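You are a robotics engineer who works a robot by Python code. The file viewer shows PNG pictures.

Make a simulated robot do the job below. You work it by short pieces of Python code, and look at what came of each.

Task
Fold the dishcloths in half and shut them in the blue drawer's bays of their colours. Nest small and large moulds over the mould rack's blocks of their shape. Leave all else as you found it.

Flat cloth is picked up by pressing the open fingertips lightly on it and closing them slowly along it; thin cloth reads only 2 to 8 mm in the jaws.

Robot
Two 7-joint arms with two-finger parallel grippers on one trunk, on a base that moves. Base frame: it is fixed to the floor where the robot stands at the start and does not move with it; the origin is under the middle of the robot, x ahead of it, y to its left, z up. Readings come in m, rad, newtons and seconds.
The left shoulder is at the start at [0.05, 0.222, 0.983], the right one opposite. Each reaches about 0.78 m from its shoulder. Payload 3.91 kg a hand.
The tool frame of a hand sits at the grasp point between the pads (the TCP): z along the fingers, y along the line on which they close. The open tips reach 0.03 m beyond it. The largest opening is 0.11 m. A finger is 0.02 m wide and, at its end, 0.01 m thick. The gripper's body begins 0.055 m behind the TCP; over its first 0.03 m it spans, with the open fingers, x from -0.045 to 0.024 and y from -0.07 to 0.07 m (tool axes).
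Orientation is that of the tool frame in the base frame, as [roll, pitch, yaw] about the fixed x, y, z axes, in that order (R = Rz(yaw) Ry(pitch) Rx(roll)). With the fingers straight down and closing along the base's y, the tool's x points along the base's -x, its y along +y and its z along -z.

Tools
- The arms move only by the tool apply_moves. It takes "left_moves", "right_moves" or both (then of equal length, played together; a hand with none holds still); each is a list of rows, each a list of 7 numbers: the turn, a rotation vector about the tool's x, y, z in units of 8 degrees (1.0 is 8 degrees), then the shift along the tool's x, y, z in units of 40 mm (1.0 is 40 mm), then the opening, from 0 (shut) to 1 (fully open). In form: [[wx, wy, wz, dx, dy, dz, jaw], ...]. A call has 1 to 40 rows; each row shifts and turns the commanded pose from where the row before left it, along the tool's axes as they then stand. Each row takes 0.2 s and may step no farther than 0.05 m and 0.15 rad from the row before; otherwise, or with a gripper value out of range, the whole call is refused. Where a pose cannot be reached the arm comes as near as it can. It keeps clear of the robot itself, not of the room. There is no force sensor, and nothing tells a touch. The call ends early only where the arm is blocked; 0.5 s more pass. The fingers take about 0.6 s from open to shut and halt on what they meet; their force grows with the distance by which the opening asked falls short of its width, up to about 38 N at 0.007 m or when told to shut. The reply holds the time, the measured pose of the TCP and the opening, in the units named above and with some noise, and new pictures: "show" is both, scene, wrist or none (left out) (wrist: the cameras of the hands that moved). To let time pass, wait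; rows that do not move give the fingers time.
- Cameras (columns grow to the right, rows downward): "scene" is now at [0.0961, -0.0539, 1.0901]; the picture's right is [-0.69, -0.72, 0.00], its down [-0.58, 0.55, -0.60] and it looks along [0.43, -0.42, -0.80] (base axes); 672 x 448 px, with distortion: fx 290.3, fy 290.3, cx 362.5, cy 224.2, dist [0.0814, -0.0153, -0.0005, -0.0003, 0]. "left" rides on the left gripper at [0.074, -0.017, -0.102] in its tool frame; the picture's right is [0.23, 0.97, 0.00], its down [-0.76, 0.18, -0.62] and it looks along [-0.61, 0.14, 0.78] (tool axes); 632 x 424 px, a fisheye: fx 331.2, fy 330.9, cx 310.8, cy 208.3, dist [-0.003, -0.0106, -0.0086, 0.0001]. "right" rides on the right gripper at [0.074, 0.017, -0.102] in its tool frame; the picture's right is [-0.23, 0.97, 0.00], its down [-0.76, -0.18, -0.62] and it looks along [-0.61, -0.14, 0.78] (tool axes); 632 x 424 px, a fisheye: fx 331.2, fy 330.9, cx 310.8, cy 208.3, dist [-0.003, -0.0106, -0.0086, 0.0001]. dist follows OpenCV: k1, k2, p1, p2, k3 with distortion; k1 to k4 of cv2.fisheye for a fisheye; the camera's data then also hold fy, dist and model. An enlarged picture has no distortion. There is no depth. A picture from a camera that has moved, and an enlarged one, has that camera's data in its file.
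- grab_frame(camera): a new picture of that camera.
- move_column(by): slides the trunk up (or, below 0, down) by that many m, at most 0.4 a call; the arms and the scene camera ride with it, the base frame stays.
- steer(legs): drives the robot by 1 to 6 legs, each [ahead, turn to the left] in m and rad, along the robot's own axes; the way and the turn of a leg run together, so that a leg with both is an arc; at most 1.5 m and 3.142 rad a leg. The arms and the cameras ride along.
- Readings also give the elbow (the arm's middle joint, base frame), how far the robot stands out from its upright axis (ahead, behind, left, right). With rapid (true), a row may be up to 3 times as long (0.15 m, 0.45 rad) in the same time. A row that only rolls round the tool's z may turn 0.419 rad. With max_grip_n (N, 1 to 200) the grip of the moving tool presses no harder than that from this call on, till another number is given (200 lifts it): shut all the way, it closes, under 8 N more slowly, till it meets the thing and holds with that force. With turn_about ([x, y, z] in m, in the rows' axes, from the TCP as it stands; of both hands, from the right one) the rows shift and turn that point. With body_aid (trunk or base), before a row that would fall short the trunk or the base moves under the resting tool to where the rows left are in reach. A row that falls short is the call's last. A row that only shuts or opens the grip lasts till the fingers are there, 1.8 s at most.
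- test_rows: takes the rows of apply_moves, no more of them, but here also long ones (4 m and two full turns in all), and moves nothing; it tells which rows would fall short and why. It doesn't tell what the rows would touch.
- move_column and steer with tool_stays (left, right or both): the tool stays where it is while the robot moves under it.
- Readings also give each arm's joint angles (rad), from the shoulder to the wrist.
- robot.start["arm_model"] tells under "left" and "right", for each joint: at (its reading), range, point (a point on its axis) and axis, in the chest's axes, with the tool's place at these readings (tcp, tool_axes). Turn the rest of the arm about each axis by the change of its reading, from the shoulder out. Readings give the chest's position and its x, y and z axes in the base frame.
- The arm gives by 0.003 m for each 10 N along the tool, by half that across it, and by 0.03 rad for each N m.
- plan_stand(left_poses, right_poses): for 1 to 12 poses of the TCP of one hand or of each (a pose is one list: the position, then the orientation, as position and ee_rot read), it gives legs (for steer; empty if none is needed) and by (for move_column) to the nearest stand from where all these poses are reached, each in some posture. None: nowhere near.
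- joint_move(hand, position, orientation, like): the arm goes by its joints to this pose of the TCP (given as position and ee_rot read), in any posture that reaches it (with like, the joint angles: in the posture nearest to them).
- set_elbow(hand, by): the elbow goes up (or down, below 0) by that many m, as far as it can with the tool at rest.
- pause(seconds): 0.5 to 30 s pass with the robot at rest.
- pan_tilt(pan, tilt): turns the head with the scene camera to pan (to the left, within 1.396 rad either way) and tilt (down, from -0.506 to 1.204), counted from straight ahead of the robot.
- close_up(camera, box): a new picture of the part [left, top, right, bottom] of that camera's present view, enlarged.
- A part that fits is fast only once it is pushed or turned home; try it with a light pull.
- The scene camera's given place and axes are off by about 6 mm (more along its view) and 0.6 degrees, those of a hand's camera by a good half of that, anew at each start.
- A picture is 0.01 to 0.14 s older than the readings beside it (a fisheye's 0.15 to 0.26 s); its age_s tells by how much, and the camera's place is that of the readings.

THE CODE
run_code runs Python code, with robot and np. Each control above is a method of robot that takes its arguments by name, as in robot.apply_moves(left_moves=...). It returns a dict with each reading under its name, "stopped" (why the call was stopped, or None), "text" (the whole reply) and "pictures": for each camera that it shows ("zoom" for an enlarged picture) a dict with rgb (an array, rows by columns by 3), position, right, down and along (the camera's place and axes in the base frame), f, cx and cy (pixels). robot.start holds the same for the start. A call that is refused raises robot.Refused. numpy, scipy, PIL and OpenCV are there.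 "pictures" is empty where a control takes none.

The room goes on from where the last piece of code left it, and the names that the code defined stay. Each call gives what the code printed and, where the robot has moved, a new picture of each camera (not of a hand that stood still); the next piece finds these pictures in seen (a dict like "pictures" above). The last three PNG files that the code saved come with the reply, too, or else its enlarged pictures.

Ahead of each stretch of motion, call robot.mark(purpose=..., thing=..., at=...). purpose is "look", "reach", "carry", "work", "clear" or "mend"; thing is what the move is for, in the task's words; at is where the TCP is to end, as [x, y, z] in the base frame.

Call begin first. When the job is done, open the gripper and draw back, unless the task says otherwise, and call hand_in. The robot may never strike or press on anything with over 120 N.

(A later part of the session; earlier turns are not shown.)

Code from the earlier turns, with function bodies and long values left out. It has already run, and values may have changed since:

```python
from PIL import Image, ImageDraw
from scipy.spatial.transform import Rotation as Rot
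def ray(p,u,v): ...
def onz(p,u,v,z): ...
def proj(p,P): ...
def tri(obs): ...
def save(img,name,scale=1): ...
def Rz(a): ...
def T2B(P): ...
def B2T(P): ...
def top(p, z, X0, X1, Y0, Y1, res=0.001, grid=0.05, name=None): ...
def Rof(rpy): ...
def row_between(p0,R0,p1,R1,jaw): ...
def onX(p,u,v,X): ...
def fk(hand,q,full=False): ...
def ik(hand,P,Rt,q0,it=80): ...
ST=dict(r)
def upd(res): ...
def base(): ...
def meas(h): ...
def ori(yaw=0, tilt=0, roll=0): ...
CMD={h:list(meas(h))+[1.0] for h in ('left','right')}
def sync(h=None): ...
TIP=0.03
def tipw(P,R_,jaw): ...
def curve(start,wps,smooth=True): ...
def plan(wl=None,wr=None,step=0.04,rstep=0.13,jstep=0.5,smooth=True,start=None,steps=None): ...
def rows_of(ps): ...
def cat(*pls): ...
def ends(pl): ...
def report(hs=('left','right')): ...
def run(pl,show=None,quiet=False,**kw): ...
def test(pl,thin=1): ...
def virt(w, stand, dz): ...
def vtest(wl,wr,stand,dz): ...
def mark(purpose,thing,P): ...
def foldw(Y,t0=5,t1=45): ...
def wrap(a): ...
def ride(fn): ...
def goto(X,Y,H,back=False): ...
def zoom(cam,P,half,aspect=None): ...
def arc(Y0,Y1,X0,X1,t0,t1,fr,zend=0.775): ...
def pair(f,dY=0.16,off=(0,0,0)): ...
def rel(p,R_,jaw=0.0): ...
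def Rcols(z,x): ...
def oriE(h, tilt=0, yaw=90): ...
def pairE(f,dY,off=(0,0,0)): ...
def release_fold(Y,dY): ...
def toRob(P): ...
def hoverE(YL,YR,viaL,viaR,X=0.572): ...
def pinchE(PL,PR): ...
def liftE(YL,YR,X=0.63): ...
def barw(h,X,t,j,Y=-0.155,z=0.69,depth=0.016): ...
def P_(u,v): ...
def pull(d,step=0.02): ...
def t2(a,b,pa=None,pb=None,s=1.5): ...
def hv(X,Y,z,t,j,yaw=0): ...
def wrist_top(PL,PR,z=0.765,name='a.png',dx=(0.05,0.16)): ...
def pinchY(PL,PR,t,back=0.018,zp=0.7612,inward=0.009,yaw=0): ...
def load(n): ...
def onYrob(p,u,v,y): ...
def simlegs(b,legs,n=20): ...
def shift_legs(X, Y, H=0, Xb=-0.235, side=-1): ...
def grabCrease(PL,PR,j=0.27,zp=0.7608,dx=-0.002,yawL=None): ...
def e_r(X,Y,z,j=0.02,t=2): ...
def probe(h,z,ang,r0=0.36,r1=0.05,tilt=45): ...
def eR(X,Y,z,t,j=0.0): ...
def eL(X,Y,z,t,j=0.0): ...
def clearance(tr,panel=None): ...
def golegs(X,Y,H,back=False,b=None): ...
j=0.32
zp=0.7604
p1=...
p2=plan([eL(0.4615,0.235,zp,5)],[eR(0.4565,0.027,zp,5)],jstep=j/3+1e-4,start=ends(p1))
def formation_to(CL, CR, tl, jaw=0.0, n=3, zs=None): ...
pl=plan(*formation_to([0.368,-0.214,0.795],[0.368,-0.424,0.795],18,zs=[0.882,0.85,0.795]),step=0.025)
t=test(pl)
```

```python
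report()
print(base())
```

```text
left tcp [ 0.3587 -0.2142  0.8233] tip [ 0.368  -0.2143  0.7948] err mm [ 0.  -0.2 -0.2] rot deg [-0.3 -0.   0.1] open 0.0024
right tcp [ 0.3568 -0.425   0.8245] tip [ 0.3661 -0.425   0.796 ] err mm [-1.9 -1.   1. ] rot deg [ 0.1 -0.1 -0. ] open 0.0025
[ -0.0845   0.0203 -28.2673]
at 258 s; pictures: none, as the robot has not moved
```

```python
ps=robot.grab_frame(camera='scene')['pictures']['scene']
pl_=robot.grab_frame(camera='left')['pictures']['left']
pr_=robot.grab_frame(camera='right')['pictures']['right']
Image.fromarray(ps['rgb']).resize((1344,896),Image.LANCZOS).save('a.png')
Image.fromarray(np.hstack([pl_['rgb'],pr_['rgb']])).save('b.png')
z=zoom('scene',[0.33,-0.32,0.70],150)
Image.fromarray(z['rgb']).save('c.png')
```

```text
at 258 s; pictures: a.png, b.png, c.png
```

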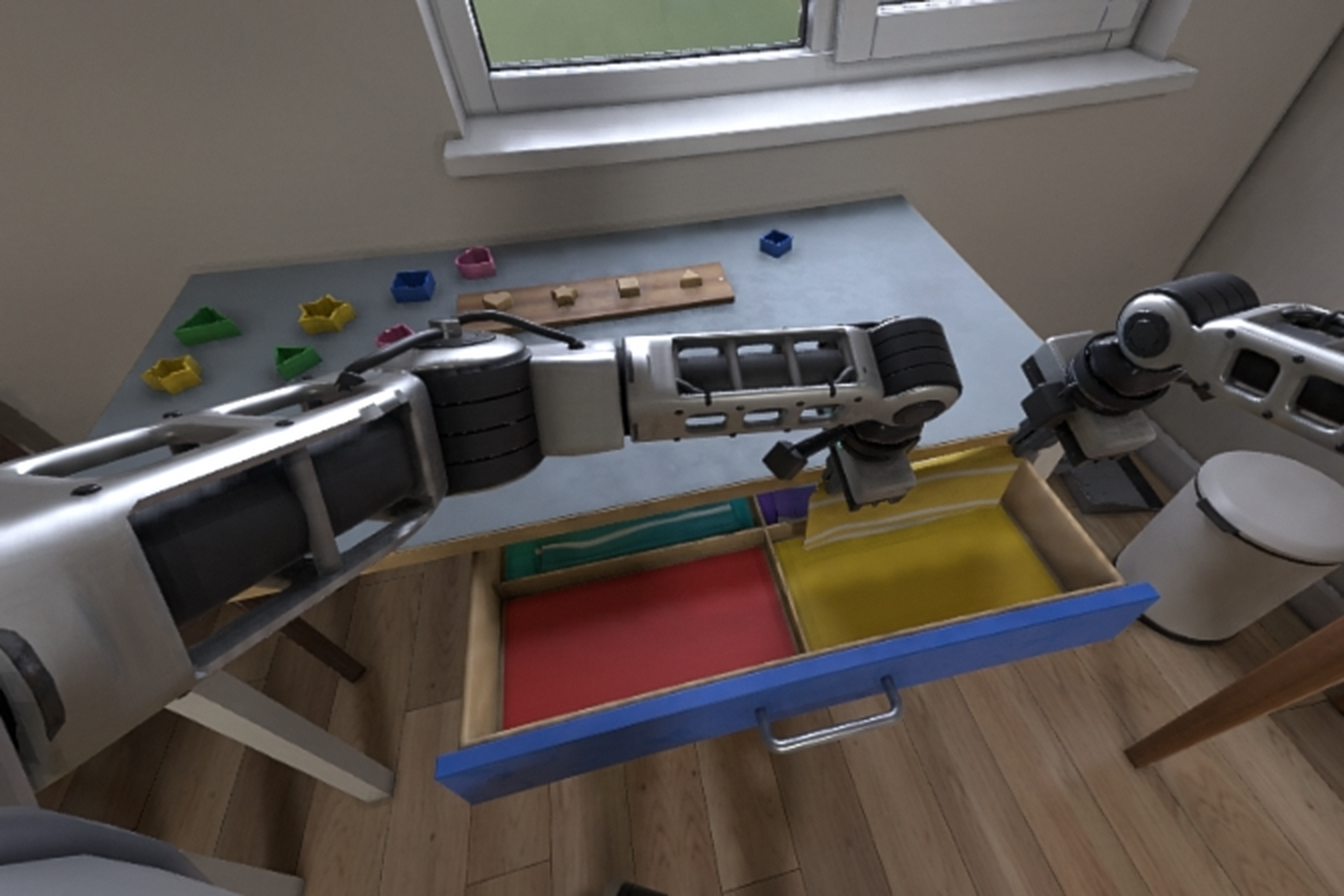

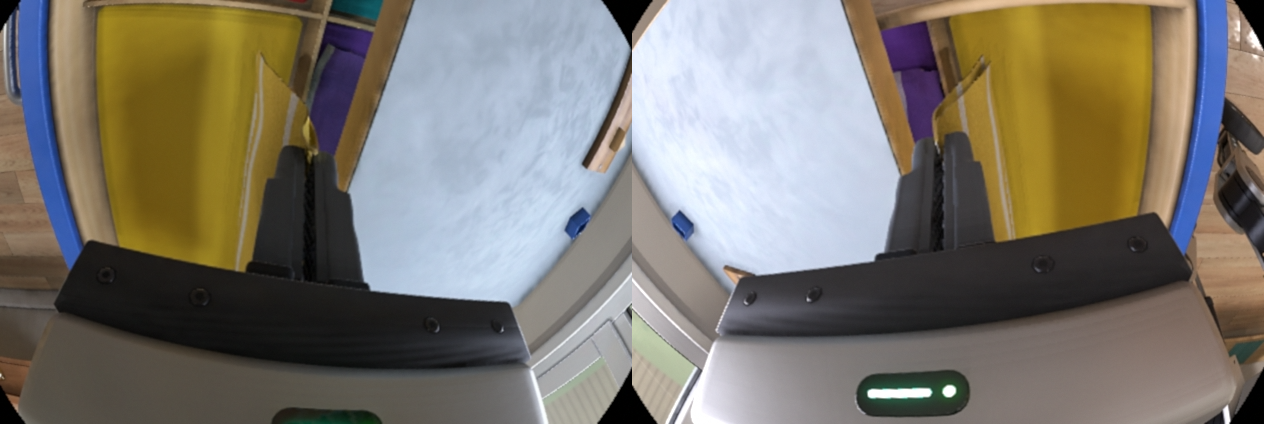

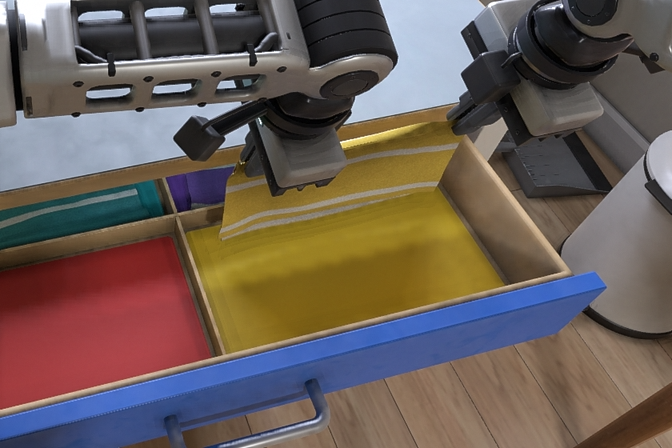

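```python
f=[(0.384,-0.214,0.775,20,0),(0.378,-0.214,0.755,20,0),(0.345,-0.214,0.720,16,0),(0.305,-0.214,0.684,9,0),(0.274,-0.214,0.661,3,0)]
wl,wr=pairE(f,0.210)
pl=plan(wl,wr,step=0.018)
t=test(pl); print(t)
if 'every' in t:
    mark('carry','yellow dishcloth into the yellow bay',wl[-1][0])
    run(pl)
```

```text
every row is in reach
["left joints allow a turn about the tool's z of: [3.142, -3.316]", "right joints allow a turn about the tool's z of: [4.712, -1.396]"]
rows 11 t 260.6
left tcp [ 0.2721 -0.214   0.6889] tip [ 0.2736 -0.2142  0.6589] err mm [-0.4  0.  -2.1] rot deg [-0.4  0.  -0.1] open 0.0024
right tcp [ 0.2721 -0.4262  0.6913] tip [ 0.2738 -0.426   0.6613] err mm [-0.3 -2.2  0.3] rot deg [ 0.2 -0.1  0.1] open 0.0025
at 261 s; pictures: scene, right, left
```

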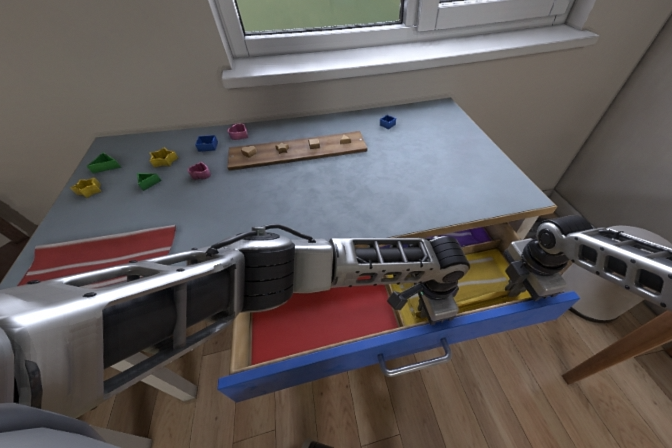

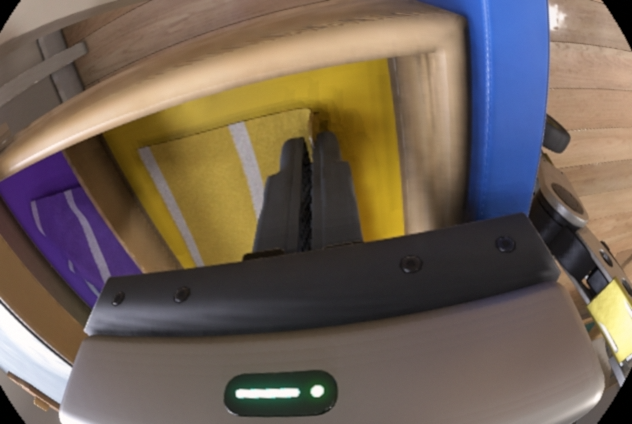

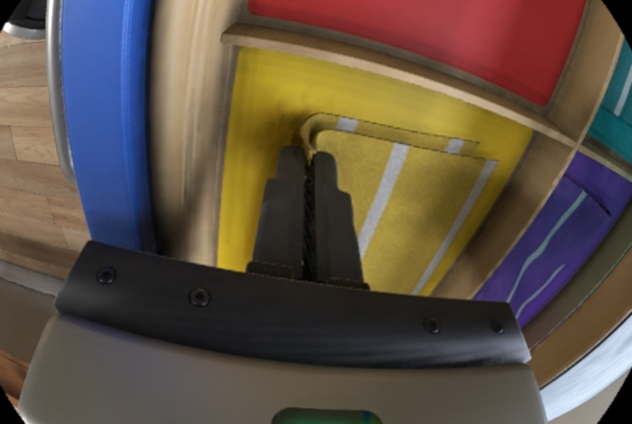

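```python
legs=[[-0.36,-0.5],[0,1.13],[0.28,0]]
tr=simlegs(base(),legs); print(tr[-1][:2],np.degrees(tr[-1][2]),clearance(tr))
print(ST.keys())
```

```text
[-0.0694  0.2995] 7.829069074876165 0.063
dict_keys(['stopped', 'text', 'time', 'left_position', 'left_ee_rot', 'left_opening', 'left_joint angles', 'left_elbow', 'right_position', 'right_ee_rot', 'right_opening', 'right_joint angles', 'right_elbow', 'trunk travel left (down, up)', 'robot x, y, heading', 'stands out', 'chest position', 'chest axes', 'head pan, tilt', 'pictures', "left joints allow a turn about the tool's z of", "right joints allow a turn about the tool's z of", 'cut short'])
at 261 s; pictures: none, as the robot has not moved
```

```python
SR=(-0.07,0.30,8.0)
f=[(0.45,0.522,0.84,5,0.45),(0.46,0.522,0.76,5,0.45),(0.485,0.522,0.76,5,0.0),(0.47,0.522,0.92,10,0.0)]
wl,wr=pairE(f,0.209)
print(vtest(wl,wr,SR,0))
for H in (-25,-30,-35,-40):
    f=[(0.37,0.098,0.90,18,0),(0.384,0.098,0.775,20,0),(0.345,0.098,0.720,16,0),(0.274,0.098,0.661,3,0)]
    wl,wr=pairE(f,0.209)
    print(H,vtest(wl,wr,(SR[0],SR[1],H),0))
```

```text
every row is in reach
-25 every row is in reach
-30 every row is in reach
-35 every row is in reach
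-40 every row is in reach
at 261 s; pictures: scene
```

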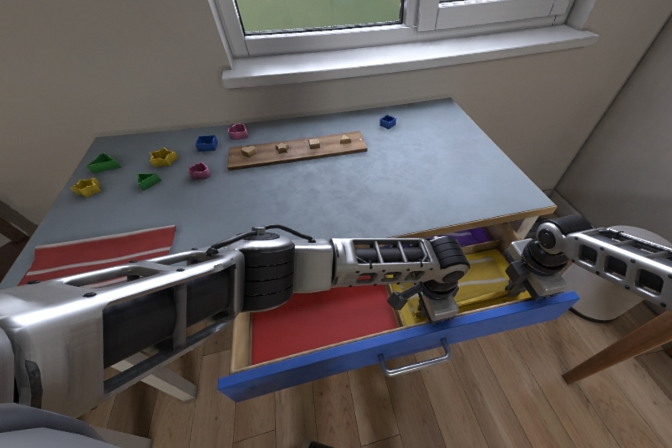

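```python
f=[(0.270,-0.214,0.659,3,0.25)]
wl,wr=pairE(f,0.210)
pl1=plan(wl,wr,jstep=0.07)
f=[(0.274,-0.214,0.70,3,0.27),(0.29,-0.21,0.78,5,0.35)]
wl,wr=pairE(f,0.210)
pre=pairE([(0.43,0.522,0.85,5,0.45)],0.209)
wl+= [virt(pre[0][0],SR,0)]; wr+=[virt(pre[1][0],SR,0)]
pl2=plan(wl,wr,steps=[0.02,0.035,0.04],start=ends(pl1))
pl=cat(pl1,pl2)
t=test(pl); print(t, wl[-1][0], wr[-1][0])
if 'every' in t:
    mark('clear','yellow dishcloth',wl[-1][0])
    run(pl)
    z=zoom('scene',[0.31,-0.32,0.66],80); save(z,'a.png')
```

```text
every row is in reach [ 0.4479 -0.095   0.8799] [ 0.3242 -0.2635  0.8799]
["left joints allow a turn about the tool's z of: [2.094, -4.712]", "right joints allow a turn about the tool's z of: [4.189, -2.618]"]
rows 15 t 264.6
left tcp [ 0.4488 -0.095   0.8802] tip [ 0.4511 -0.0966  0.8503] err mm [ 1.  -0.   0.3] rot deg [-0.2 -0.3 -0.1] open 0.0551
right tcp [ 0.3218 -0.2658  0.8793] tip [ 0.324  -0.2674  0.8494] err mm [-2.5 -2.3 -0.6] rot deg [-0.2 -0.2 -0.1] open 0.0492
at 265 s; pictures: scene, right, left, a.png
```

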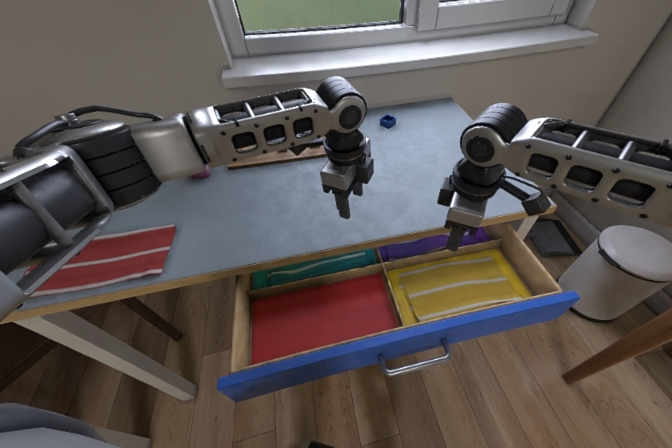

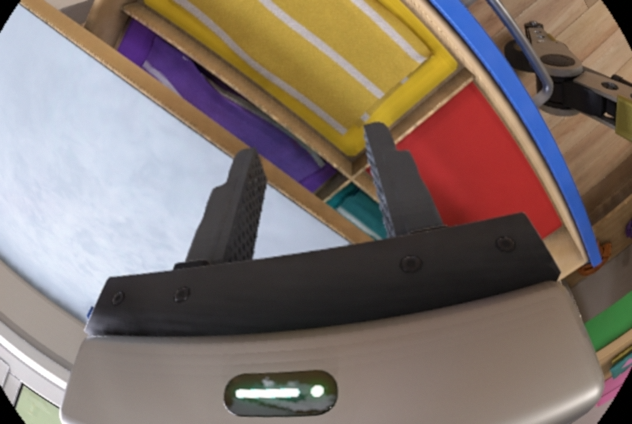

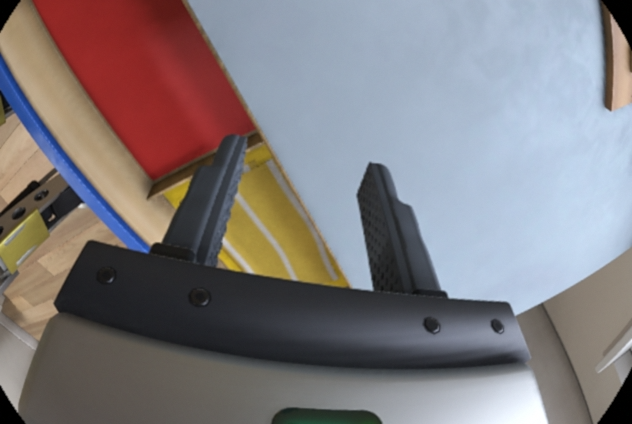

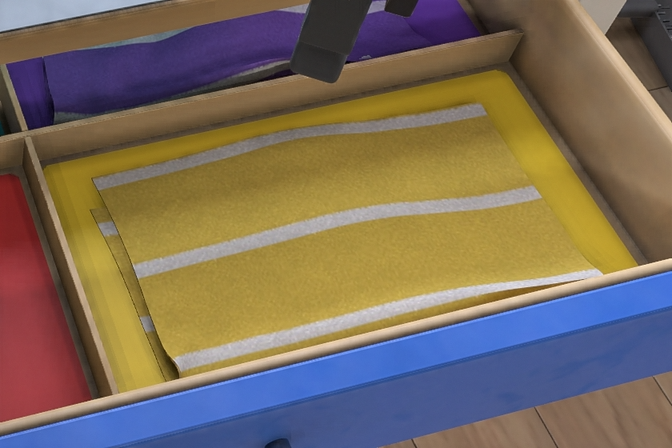

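```python
legs=[[-0.36,-0.5],[0,1.13],[0.265,0]]
tr=simlegs(base(),legs); print(tr[-1][:2],np.degrees(tr[-1][2]),clearance(tr))
mark('reach','red dishcloth',[0.43,0.42,0.88])
res=ride(lambda:robot.steer(legs=legs)); print(base()); report()
```

```text
[-0.0842  0.2975] 7.829069074876165 0.063
[-0.093   0.3064  7.9437]
left tcp [0.4108 0.5287 0.8769] tip [0.4135 0.5287 0.847 ] err mm [0. 0. 0.] rot deg [0. 0. 0.] open 0.049
right tcp [0.4085 0.3169 0.8781] tip [0.4111 0.3168 0.8482] err mm [0. 0. 0.] rot deg [0. 0. 0.] open 0.0492
at 271 s; pictures: scene, right, left
```

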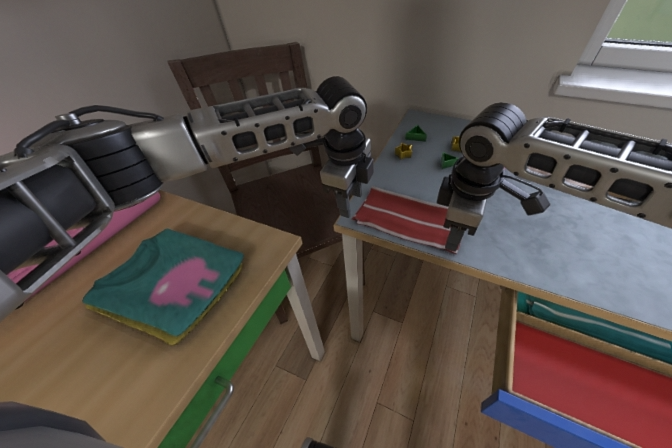

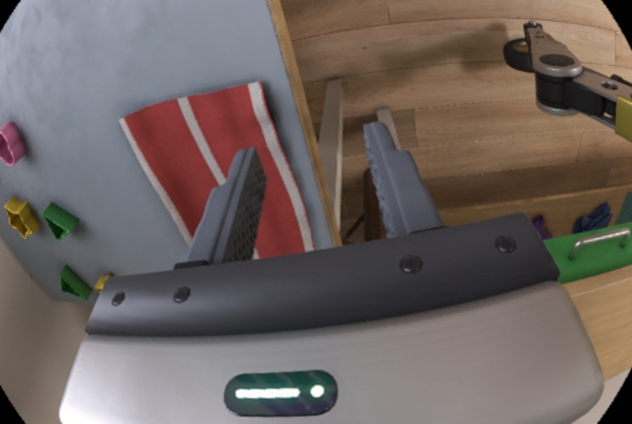

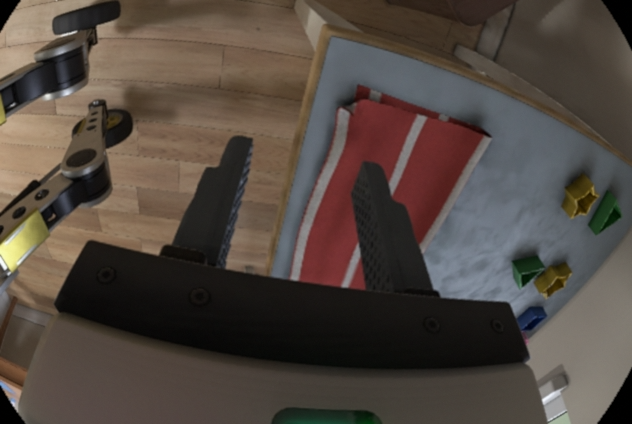

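```python
La=robot.grab_frame(camera='left')['pictures']['left'];Ra=robot.grab_frame(camera='right')['pictures']['right']
i1=top(La,0.763,0.40,0.60,0.40,0.60,0.0003,0.02);i2=top(Ra,0.763,0.40,0.60,0.24,0.44,0.0003,0.02)
save(np.hstack([np.array(i1),np.array(i2)]),'a.png')
z=zoom('scene',[0.5,0.42,0.76],75); save(z,'b.png')
top(z,0.763,0.40,0.60,0.24,0.60,0.0004,0.02,'c.png')
```

```text
at 271 s; pictures: a.png, b.png, c.png
```

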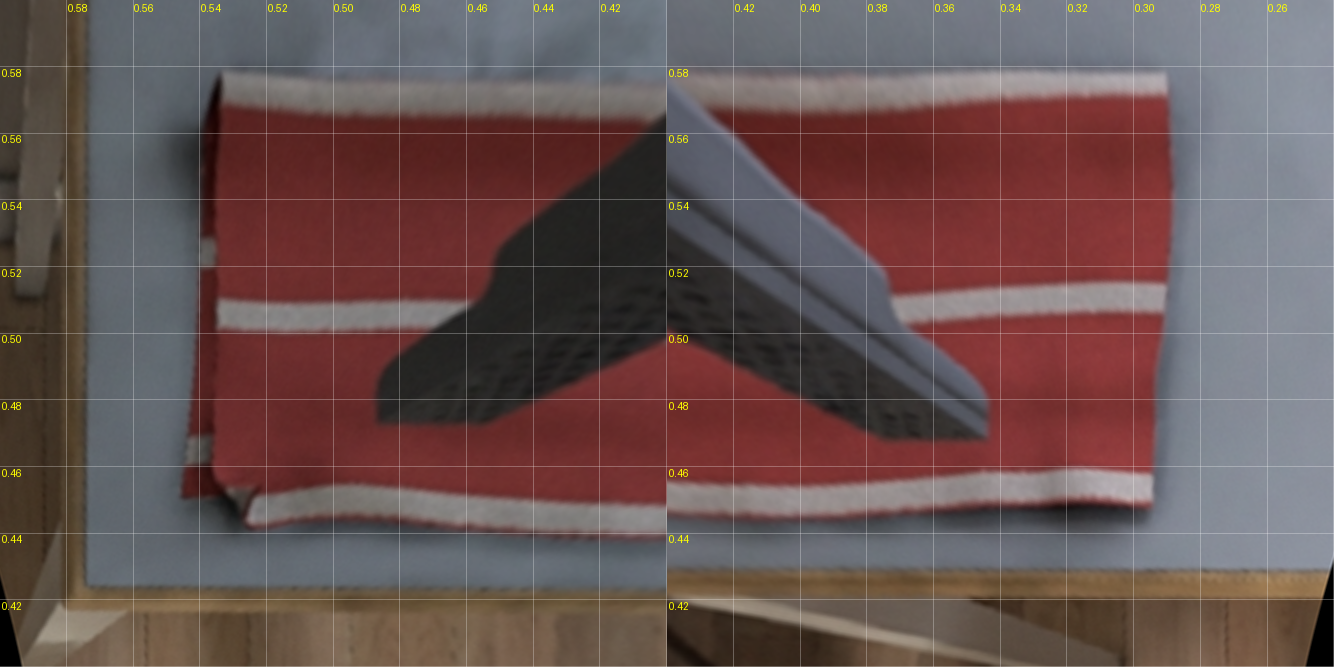

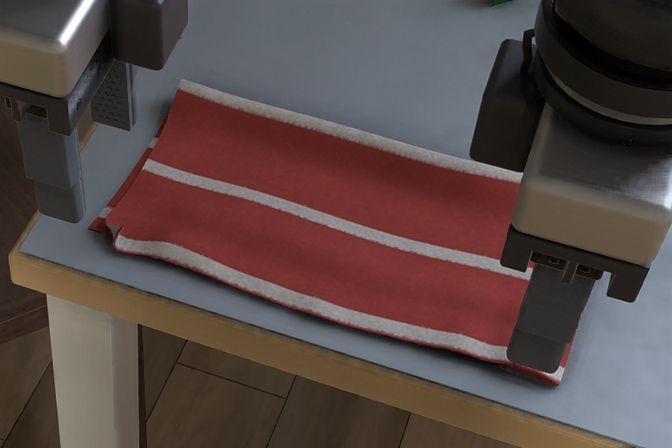

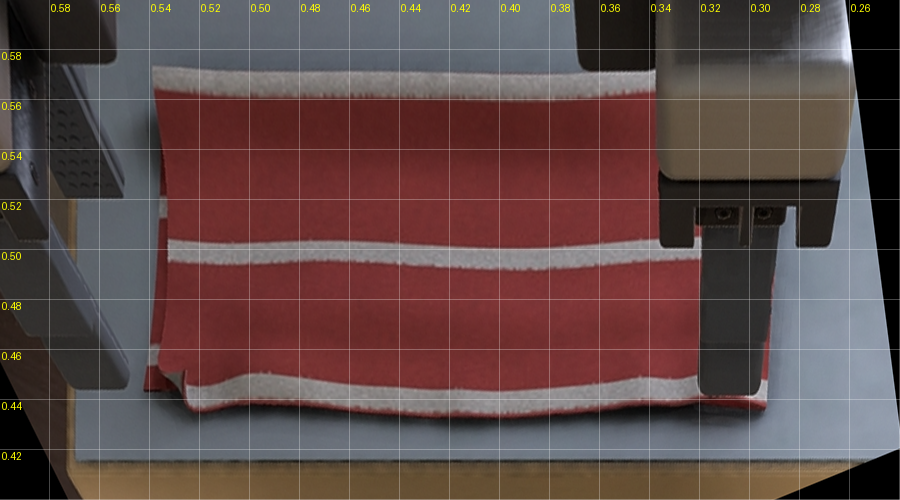

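```python
import types, linecache
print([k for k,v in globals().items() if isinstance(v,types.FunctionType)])
ks=[k for k in linecache.cache.keys() if not k.endswith('.py') or 'piece' in k or 'code' in k]
print(ks[-100:])
print(ST['chest position'],ST['trunk travel left (down, up)'],ST['stands out'])
```

```text
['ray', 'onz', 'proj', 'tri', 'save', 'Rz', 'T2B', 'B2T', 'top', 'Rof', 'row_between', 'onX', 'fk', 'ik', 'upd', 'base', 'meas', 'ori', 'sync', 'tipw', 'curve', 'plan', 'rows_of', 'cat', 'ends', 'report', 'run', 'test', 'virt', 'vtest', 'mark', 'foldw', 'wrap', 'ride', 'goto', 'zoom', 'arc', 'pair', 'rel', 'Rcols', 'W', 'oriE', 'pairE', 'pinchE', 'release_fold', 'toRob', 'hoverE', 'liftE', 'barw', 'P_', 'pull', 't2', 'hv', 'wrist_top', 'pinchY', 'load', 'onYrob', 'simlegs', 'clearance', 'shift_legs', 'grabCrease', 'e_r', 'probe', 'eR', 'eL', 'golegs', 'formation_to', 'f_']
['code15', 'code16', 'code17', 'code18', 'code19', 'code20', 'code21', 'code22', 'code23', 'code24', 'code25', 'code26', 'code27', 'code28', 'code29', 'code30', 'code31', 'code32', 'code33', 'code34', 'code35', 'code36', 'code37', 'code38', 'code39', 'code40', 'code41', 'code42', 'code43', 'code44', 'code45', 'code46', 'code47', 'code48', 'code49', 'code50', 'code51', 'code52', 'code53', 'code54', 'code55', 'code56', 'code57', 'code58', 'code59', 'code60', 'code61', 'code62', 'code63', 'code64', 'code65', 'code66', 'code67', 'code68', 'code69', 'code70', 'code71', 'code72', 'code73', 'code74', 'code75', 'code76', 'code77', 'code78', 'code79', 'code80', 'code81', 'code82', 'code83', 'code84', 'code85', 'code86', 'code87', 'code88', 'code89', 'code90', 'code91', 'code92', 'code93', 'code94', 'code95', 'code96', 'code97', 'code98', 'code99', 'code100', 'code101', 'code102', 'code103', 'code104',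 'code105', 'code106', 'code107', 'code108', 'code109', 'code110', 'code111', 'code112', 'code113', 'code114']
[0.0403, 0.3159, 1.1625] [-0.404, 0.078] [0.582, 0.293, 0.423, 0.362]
at 271 s; pictures: none, as the robot has not moved
```

```python
b=base()
for d in (0.04,0.06,0.075):
    tr=simlegs(b,[[d,0]]); st=(tr[-1][0],tr[-1][1],np.degrees(tr[-1][2]))
    for dz in (0,-0.05,-0.10):
        for tl in (-3,):
            W=lambda f,Y:[f(0.56,Y,0.80,0,0.32),f(0.565,Y,0.76,tl,0.32),f(0.55,Y,0.80,tl),f(0.47,Y,0.89,2)]
            print(d,np.round(st,3),clearance(tr),dz,tl,vtest(W(eL,0.519),W(eR,0.311),st,dz)[:260])
```

```text
0.04 [-0.053  0.312  7.944] 0.064 0 -3 left hand would fall short: row 1, 2, 3 (row 1: the arm is stretched; short by 0.019 m and 0.017 rad; another posture of the arm reaches the last pose; with body_aid the robot looks for a place from which the rows are in reach)
right hand would fall short: row
0.04 [-0.053  0.312  7.944] 0.064 -0.05 -3 left hand would fall short: row 1, 2, 3 (row 1: the arm is stretched; short by 0.01 m and 0.0 rad; another posture of the arm reaches the last pose; with body_aid the robot looks for a place from which the rows are in reach)
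right hand would fall short: row 2 
0.04 [-0.053  0.312  7.944] 0.064 -0.1 -3 left hand would fall short: row 1, 2, 3 (row 1: the arm is stretched; short by 0.005 m and 0.0 rad; another posture of the arm reaches the last pose; with body_aid the robot looks for a place from which the rows are in reach)
right hand would fall short: row 2
0.06 [-0.034  0.315  7.944] 0.044 0 -3 left hand would fall short: row 2, 3 (row 2: the arm is stretched; short by 0.041 m and 0.052 rad; another posture of the arm reaches the last pose; with body_aid the robot looks for a place from which the rows are in reach)
right hand would fall short: row 2 
0.06 [-0.034  0.315  7.944] 0.044 -0.05 -3 left hand would fall short: row 2 (row 2: the arm is stretched; short by 0.026 m and 0.035 rad; another posture of the arm reaches the last pose; with body_aid the robot looks for a place from which the rows are in reach)
0.06 [-0.034  0.315  7.944] 0.044 -0.1 -3 left hand would fall short: row 2 (row 2: the arm is stretched; short by 0.013 m and 0.017 rad; another posture of the arm reaches the last pose; with body_aid the robot looks for a place from which the rows are in reach)
0.075 [-0.019  0.317  7.944] 0.029 0 -3 left hand would fall short: row 2 (row 2: the arm is stretched; short by 0.021 m and 0.035 rad; another posture of the arm reaches the last pose; with body_aid the robot looks for a place from which the rows are in reach)
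0.075 [-0.019  0.317  7.944] 0.029 -0.05 -3 every row is in reach
0.075 [-0.019  0.317  7.944] 0.029 -0.1 -3 every row is in reach
at 271 s; pictures: scene
```

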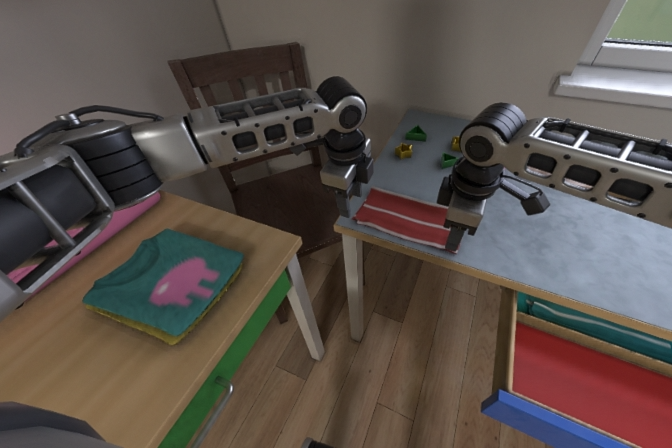

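```python
for d,a in ((0.07,-0.06),(0.07,-0.10),(0.075,-0.10)):
    tr=simlegs(b,[[d,a]]); st=(tr[-1][0],tr[-1][1],np.degrees(tr[-1][2]))
    for dz in (0,-0.04,-0.08):
        for tl in (-3,):
            W=lambda f,Y:[f(0.56,Y,0.80,0,0.32),f(0.565,Y,0.76,tl,0.32),f(0.55,Y,0.80,tl),f(0.47,Y,0.89,2)]
            t=vtest(W(eL,0.519),W(eR,0.311),st,dz)
            import re
            print(d,np.round(st,3),clearance(tr),dz,tl,'ok' if 'every' in t else re.findall(r'(left|right) hand.*?short by ([0-9.]+)',t))
```

```text
0.07 [-0.023  0.314  4.506] 0.044 0 -3 [('left', '0.008'), ('right', '0.017')]
0.07 [-0.023  0.314  4.506] 0.044 -0.04 -3 ok
0.07 [-0.023  0.314  4.506] 0.044 -0.08 -3 ok
0.07 [-0.023  0.313  2.214] 0.051 0 -3 [('right', '0.031')]
0.07 [-0.023  0.313  2.214] 0.051 -0.04 -3 [('right', '0.016')]
0.07 [-0.023  0.313  2.214] 0.051 -0.08 -3 ok
0.075 [-0.018  0.313  2.214] 0.046 0 -3 [('right', '0.025')]
0.075 [-0.018  0.313  2.214] 0.046 -0.04 -3 [('right', '0.007')]
0.075 [-0.018  0.313  2.214] 0.046 -0.08 -3 ok
at 271 s; pictures: scene
```

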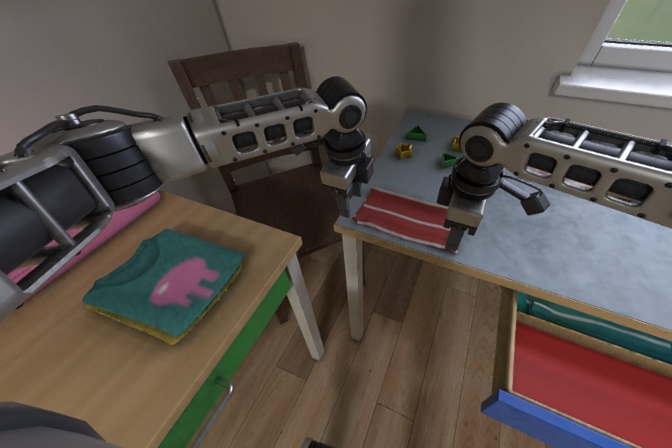

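```python
mark('reach','red dishcloth',eL(0.565,0.515,0.76,-3)[0])
res=ride(lambda:robot.steer(legs=[[0.07,-0.065]])); print(base())
res=ride(lambda:robot.move_column(by=-0.055)); print(base(),ST['chest position'])
pl=plan([eL(0.562,0.516,0.80,-1,0.33)],[eR(0.562,0.310,0.80,-1,0.33)],step=0.03)
t=test(pl);print(t)
if 'every' in t:
    res=run(pl)
    za=zoom('left',[0.565,0.52,0.77],110); zb=zoom('right',[0.565,0.31,0.77],110); save(za,'b.png'); save(zb,'c.png')
    wrist_top([0.565,0.516],[0.565,0.31],dx=(0.14,0.06))
```

```text
[-0.0209  0.3146  4.4486]
[-0.0206  0.3147  4.4486] [0.1056, 0.294, 1.1097]
every row is in reach
["left joints allow a turn about the tool's z of: [1.745, -4.189]", "right joints allow a turn about the tool's z of: [3.84, -2.094]"]
rows 3 t 274.9
left tcp [0.5616 0.5159 0.8288] tip [0.5611 0.5159 0.7988] err mm [-0.9 -0.1 -1.2] rot deg [ 0.  -0.2  0. ] open 0.036
right tcp [0.5635 0.3099 0.8296] tip [0.563  0.3099 0.7996] err mm [ 0.9 -0.1 -0.4] rot deg [ 0.1 -0.  -0. ] open 0.0363
at 275 s; pictures: scene, right, left, b.png, c.png, a.png
```

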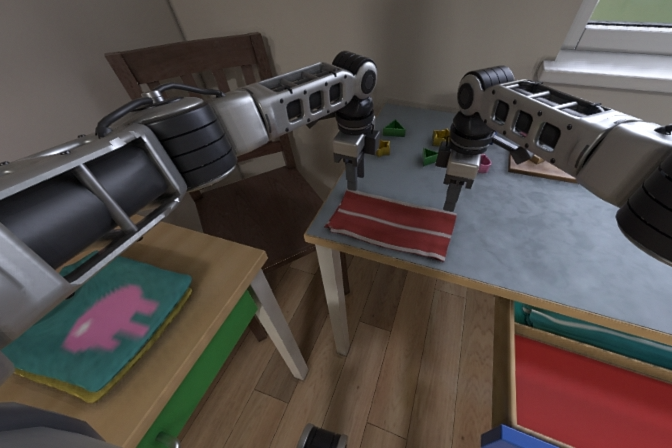

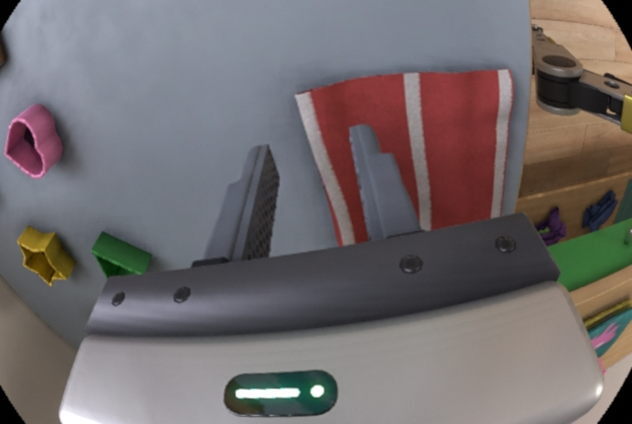

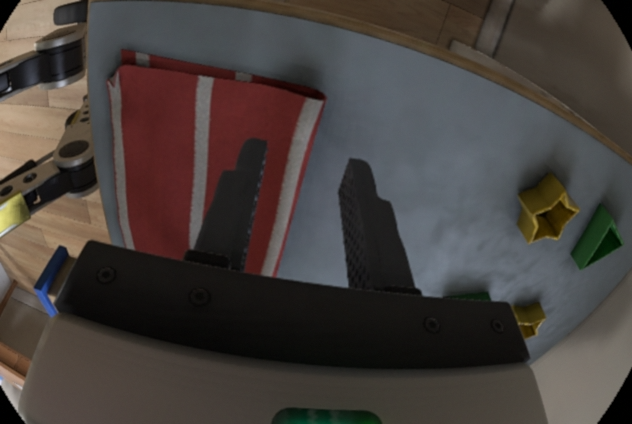

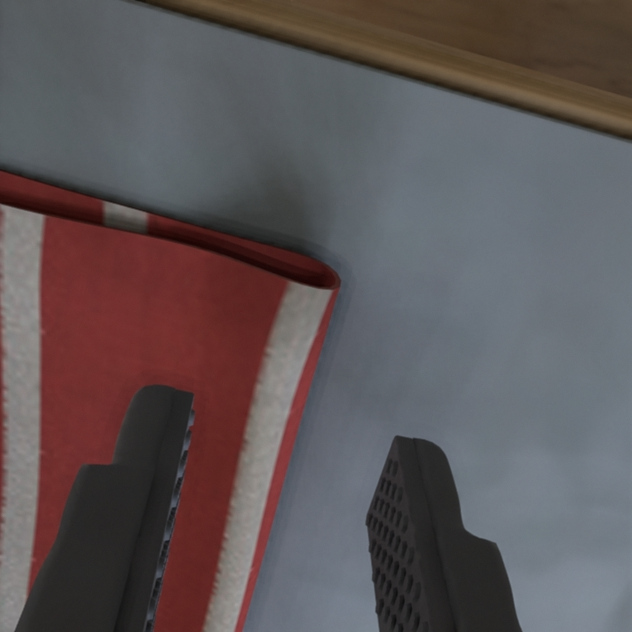

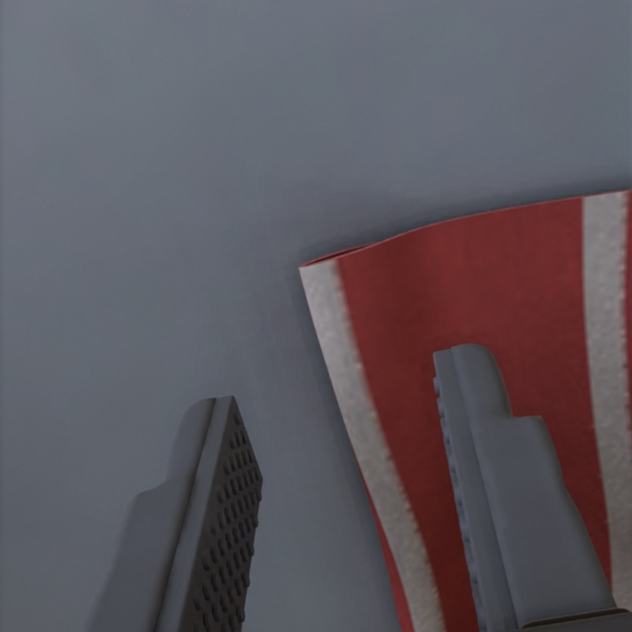

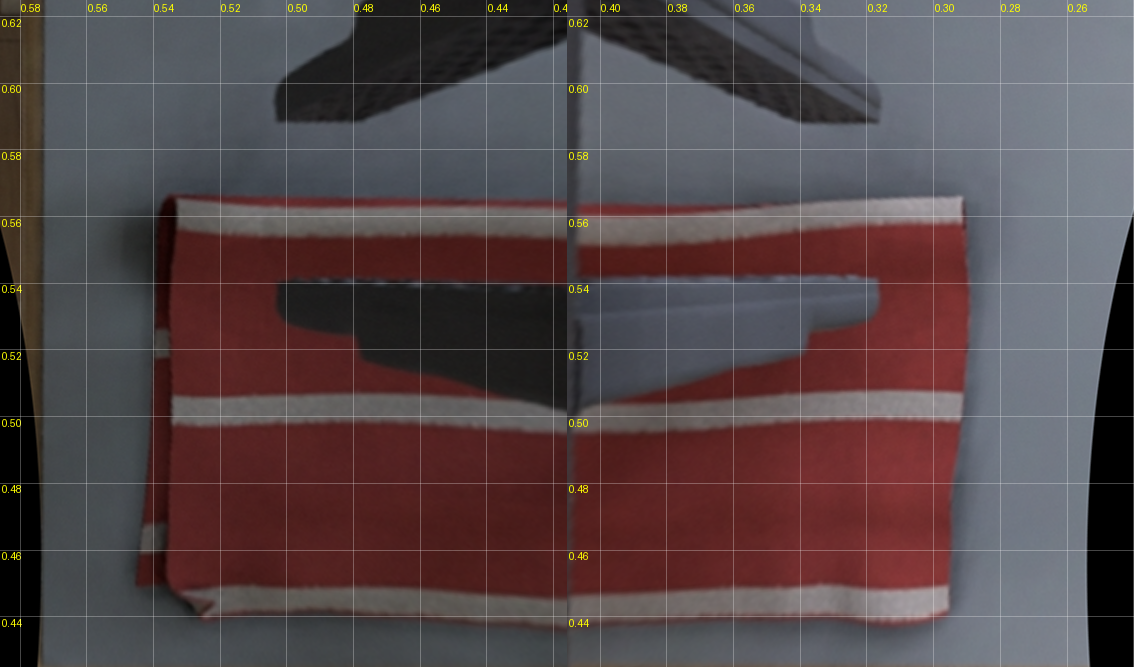

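```python
j=0.32;zp=0.7604
p1=plan([eL(0.554,0.517,0.778,-3,j),eL(0.5535,0.517,zp,-4,j)],[eR(0.554,0.315,0.778,-3,j),eR(0.5535,0.315,zp,-4,j)],steps=[0.02,0.007])
p2=plan([eL(0.5535,0.517,zp,-4.5)],[eR(0.5535,0.315,zp,-4.5)],jstep=j/3+1e-4,start=ends(p1))
t=test(cat(p1,p2));print(t)
if 'every' in t:
    run(p1); res=run(p2)
    za=zoom('left',[0.555,0.517,0.77],100); zb=zoom('right',[0.555,0.315,0.77],100)
```

```text
every row is in reach
["left joints allow a turn about the tool's z of: [1.745, -4.189]", "right joints allow a turn about the tool's z of: [4.014, -1.92]"]
rows 4 t 276.0
left tcp [0.5571 0.5178 0.7923] tip [0.555  0.5178 0.7624] err mm [1.5 0.8 2. ] rot deg [ 0.  -0.1  0. ] open 0.0359
right tcp [0.5551 0.3148 0.7904] tip [0.5531 0.3148 0.7605] err mm [-0.5 -0.2  0.1] rot deg [-0.  -0.1 -0. ] open 0.0363
["left joints allow a turn about the tool's z of: [1.745, -4.189]", "right joints allow a turn about the tool's z of: [4.014, -1.92]"]
rows 3 t 277.1
left tcp [0.5559 0.5152 0.7941] tip [0.5538 0.5152 0.7642] err mm [ 0.  -1.8  3.8] rot deg [-0.  -0.6 -0.2] open 0.0052
right tcp [0.5571 0.3163 0.7914] tip [0.5548 0.3163 0.7615] err mm [1.3 1.3 1.1] rot deg [-0.1  0.  -0.1] open 0.0076
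at 277 s; pictures: scene, right, left, 623_zoom.png, 625_zoom.png
```

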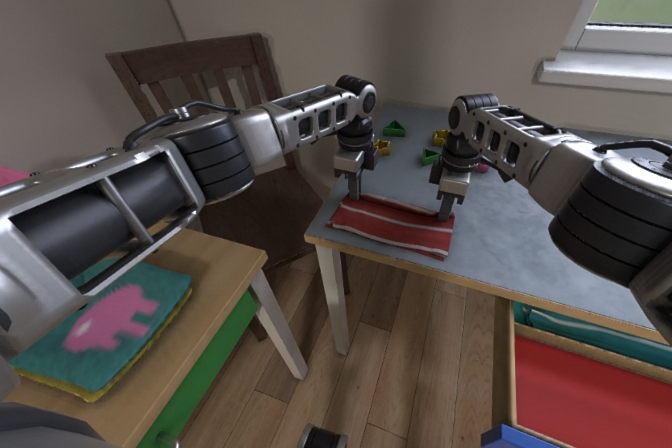

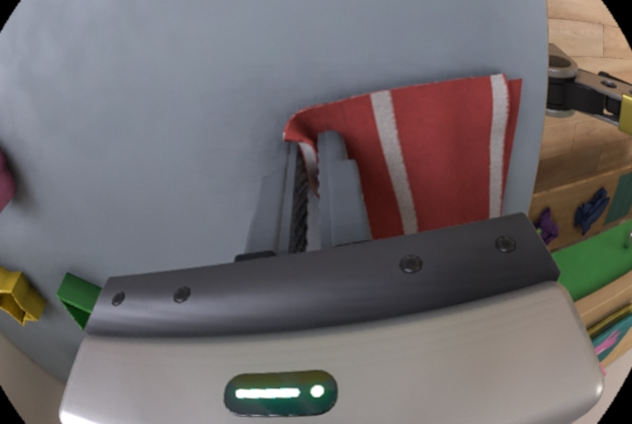

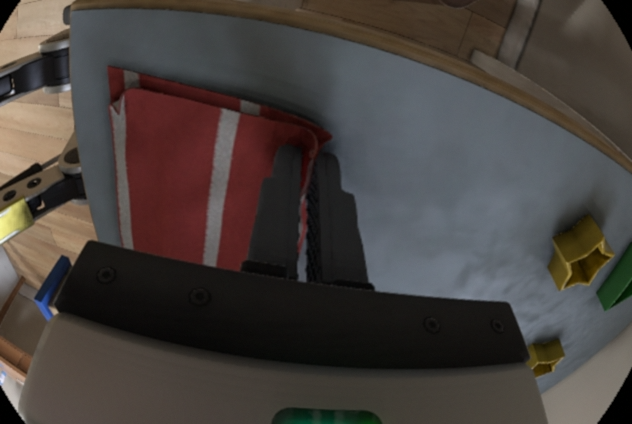

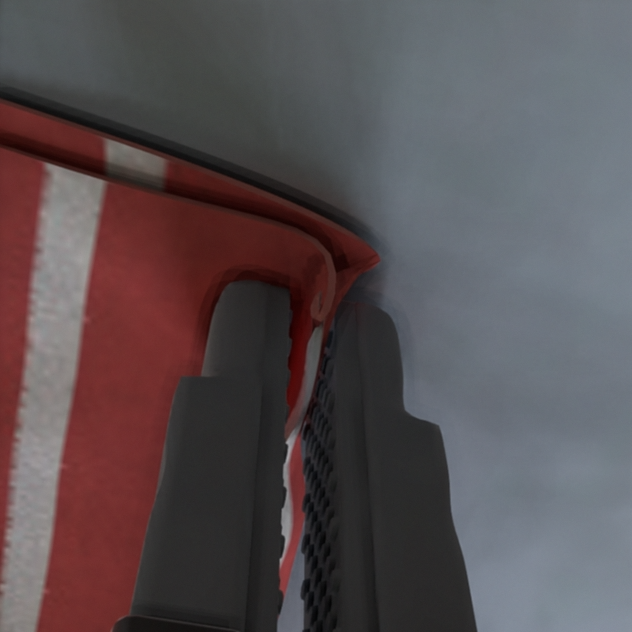

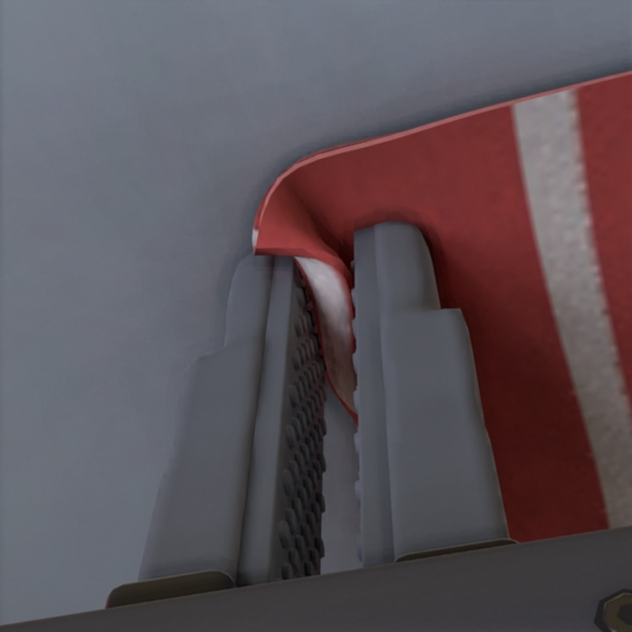

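```python
for H in (-28,-34):
    f=[(0.37,0.095,0.90,10,0),(0.384,0.095,0.775,20,0),(0.345,0.095,0.720,16,0),(0.274,0.095,0.661,3,0)]
    wl,wr=pairE(f,0.202)
    print(H,vtest(wl,wr,(-0.08,0.31,H),0))
pl=plan([eL(0.548,0.517,0.80,-2),eL(0.515,0.505,0.86,1),eL(0.46,0.46,0.895,3)],[eR(0.548,0.315,0.80,-2),eR(0.515,0.303,0.86,1),eR(0.475,0.259,0.895,3)],step=0.025)
t=test(pl);print(t)
if 'every' in t:
    mark('carry','red dishcloth into the red bay',eL(0.274,0.095,0.661,3)[0])
    res=run(pl)
    z=zoom('scene',[0.46,0.36,0.83],100); save(z,'a.png')
```

```text
-28 every row is in reach
-34 every row is in reach
every row is in reach
["left joints allow a turn about the tool's z of: [2.269, -3.665]", "right joints allow a turn about the tool's z of: [3.491, -2.443]"]
rows 8 t 279.2
left tcp [0.4596 0.4609 0.9248] tip [0.4612 0.4608 0.8948] err mm [ 1.2  0.9 -0.2] rot deg [-0.2 -0.  -0.2] open 0.0026
right tcp [0.4762 0.2605 0.9275] tip [0.4776 0.2605 0.8975] err mm [2.7 1.5 2.5] rot deg [ 0.1  0.3 -0.2] open 0.0075
at 280 s; pictures: scene, right, left, a.png
```

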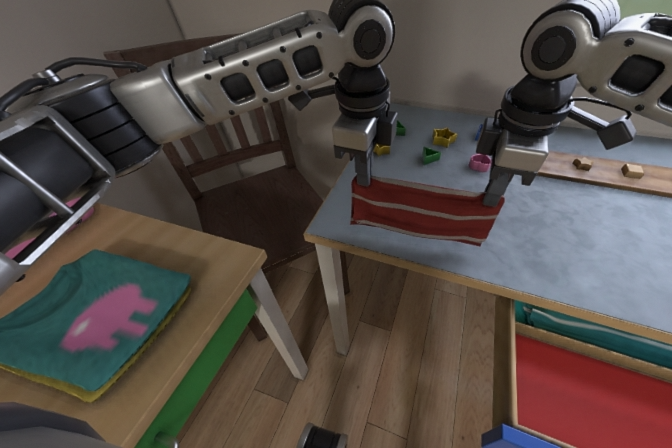

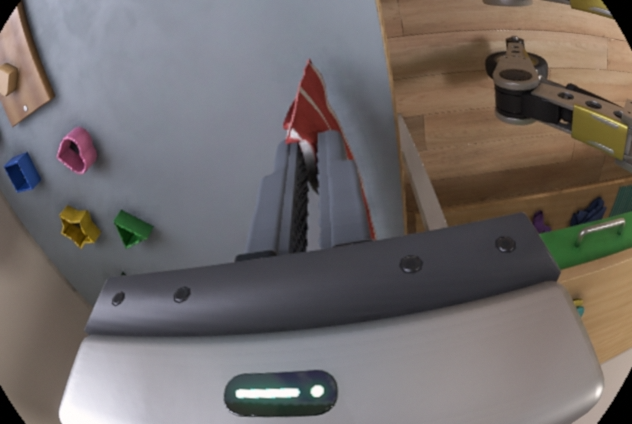

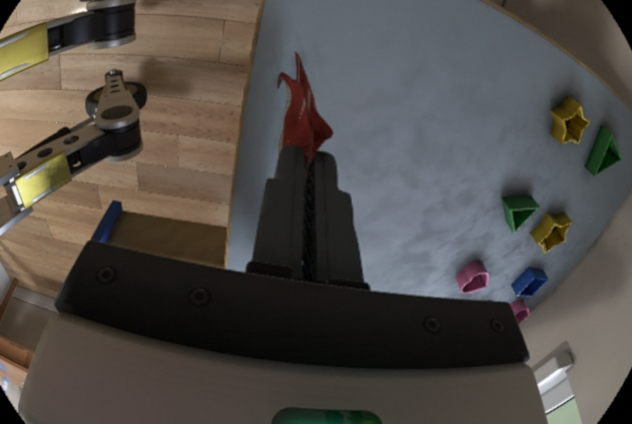

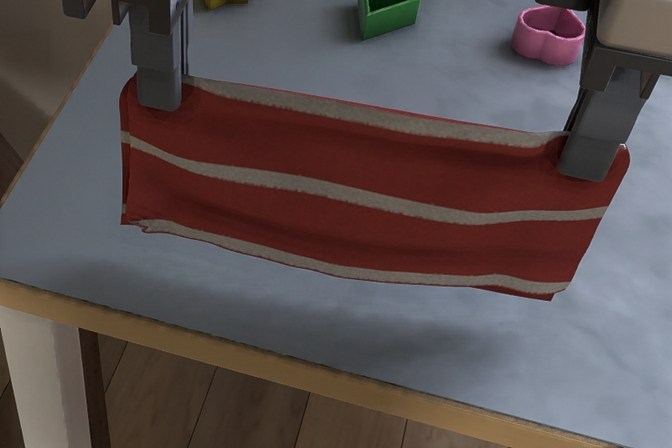

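```python
legs=[[-0.06,0],[0,float(np.radians(-34))]]
tr=simlegs(base(),legs); print(tr[-1][:2],np.degrees(tr[-1][2]),clearance(tr))
res=ride(lambda:robot.steer(legs=legs)); print(base()); report()
pl=plan(*formation_to([0.368,0.096,0.795],[0.368,-0.106,0.795],18,zs=[0.885,0.85,0.795]),step=0.025)
t=test(pl);print(t)
if 'every' in t:
    res=run(pl)
    zc=zoom('scene',[0.33,-0.0,0.70],130); save(zc,'a.png',1.3)
    za=zoom('left',[0.37,0.096,0.74],120); zb=zoom('right',[0.37,-0.106,0.74],120); save(za,'b.png'); save(zb,'c.png')
```

```text
[-0.0803  0.31  ] -29.55138191639566 0.044
[ -0.0803   0.3078 -30.158 ]
left tcp [0.3994 0.1607 0.9246] tip [0.4007 0.1597 0.8946] err mm [0. 0. 0.] rot deg [0. 0. 0.] open 0.0026
right tcp [ 0.2997 -0.0154  0.927 ] tip [ 0.3009 -0.0163  0.897 ] err mm [0. 0. 0.] rot deg [0. 0. 0.] open 0.0073
every row is in reach
["left joints allow a turn about the tool's z of: [3.316, -3.665]", "right joints allow a turn about the tool's z of: [5.236, -1.571]"]
rows 7 t 285.8
left tcp [0.3578 0.0942 0.8222] tip [0.3671 0.0941 0.7937] err mm [-0.9 -1.8 -1.3] rot deg [-0.  -0.  -0.2] open 0.0026
right tcp [ 0.3586 -0.1073  0.8242] tip [ 0.368  -0.1075  0.7957] err mm [-0.2 -1.3  0.7] rot deg [-0.2 -0.3 -0.2] open 0.0076
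at 286 s; pictures: scene, right, left, a.png, b.png, c.png
```

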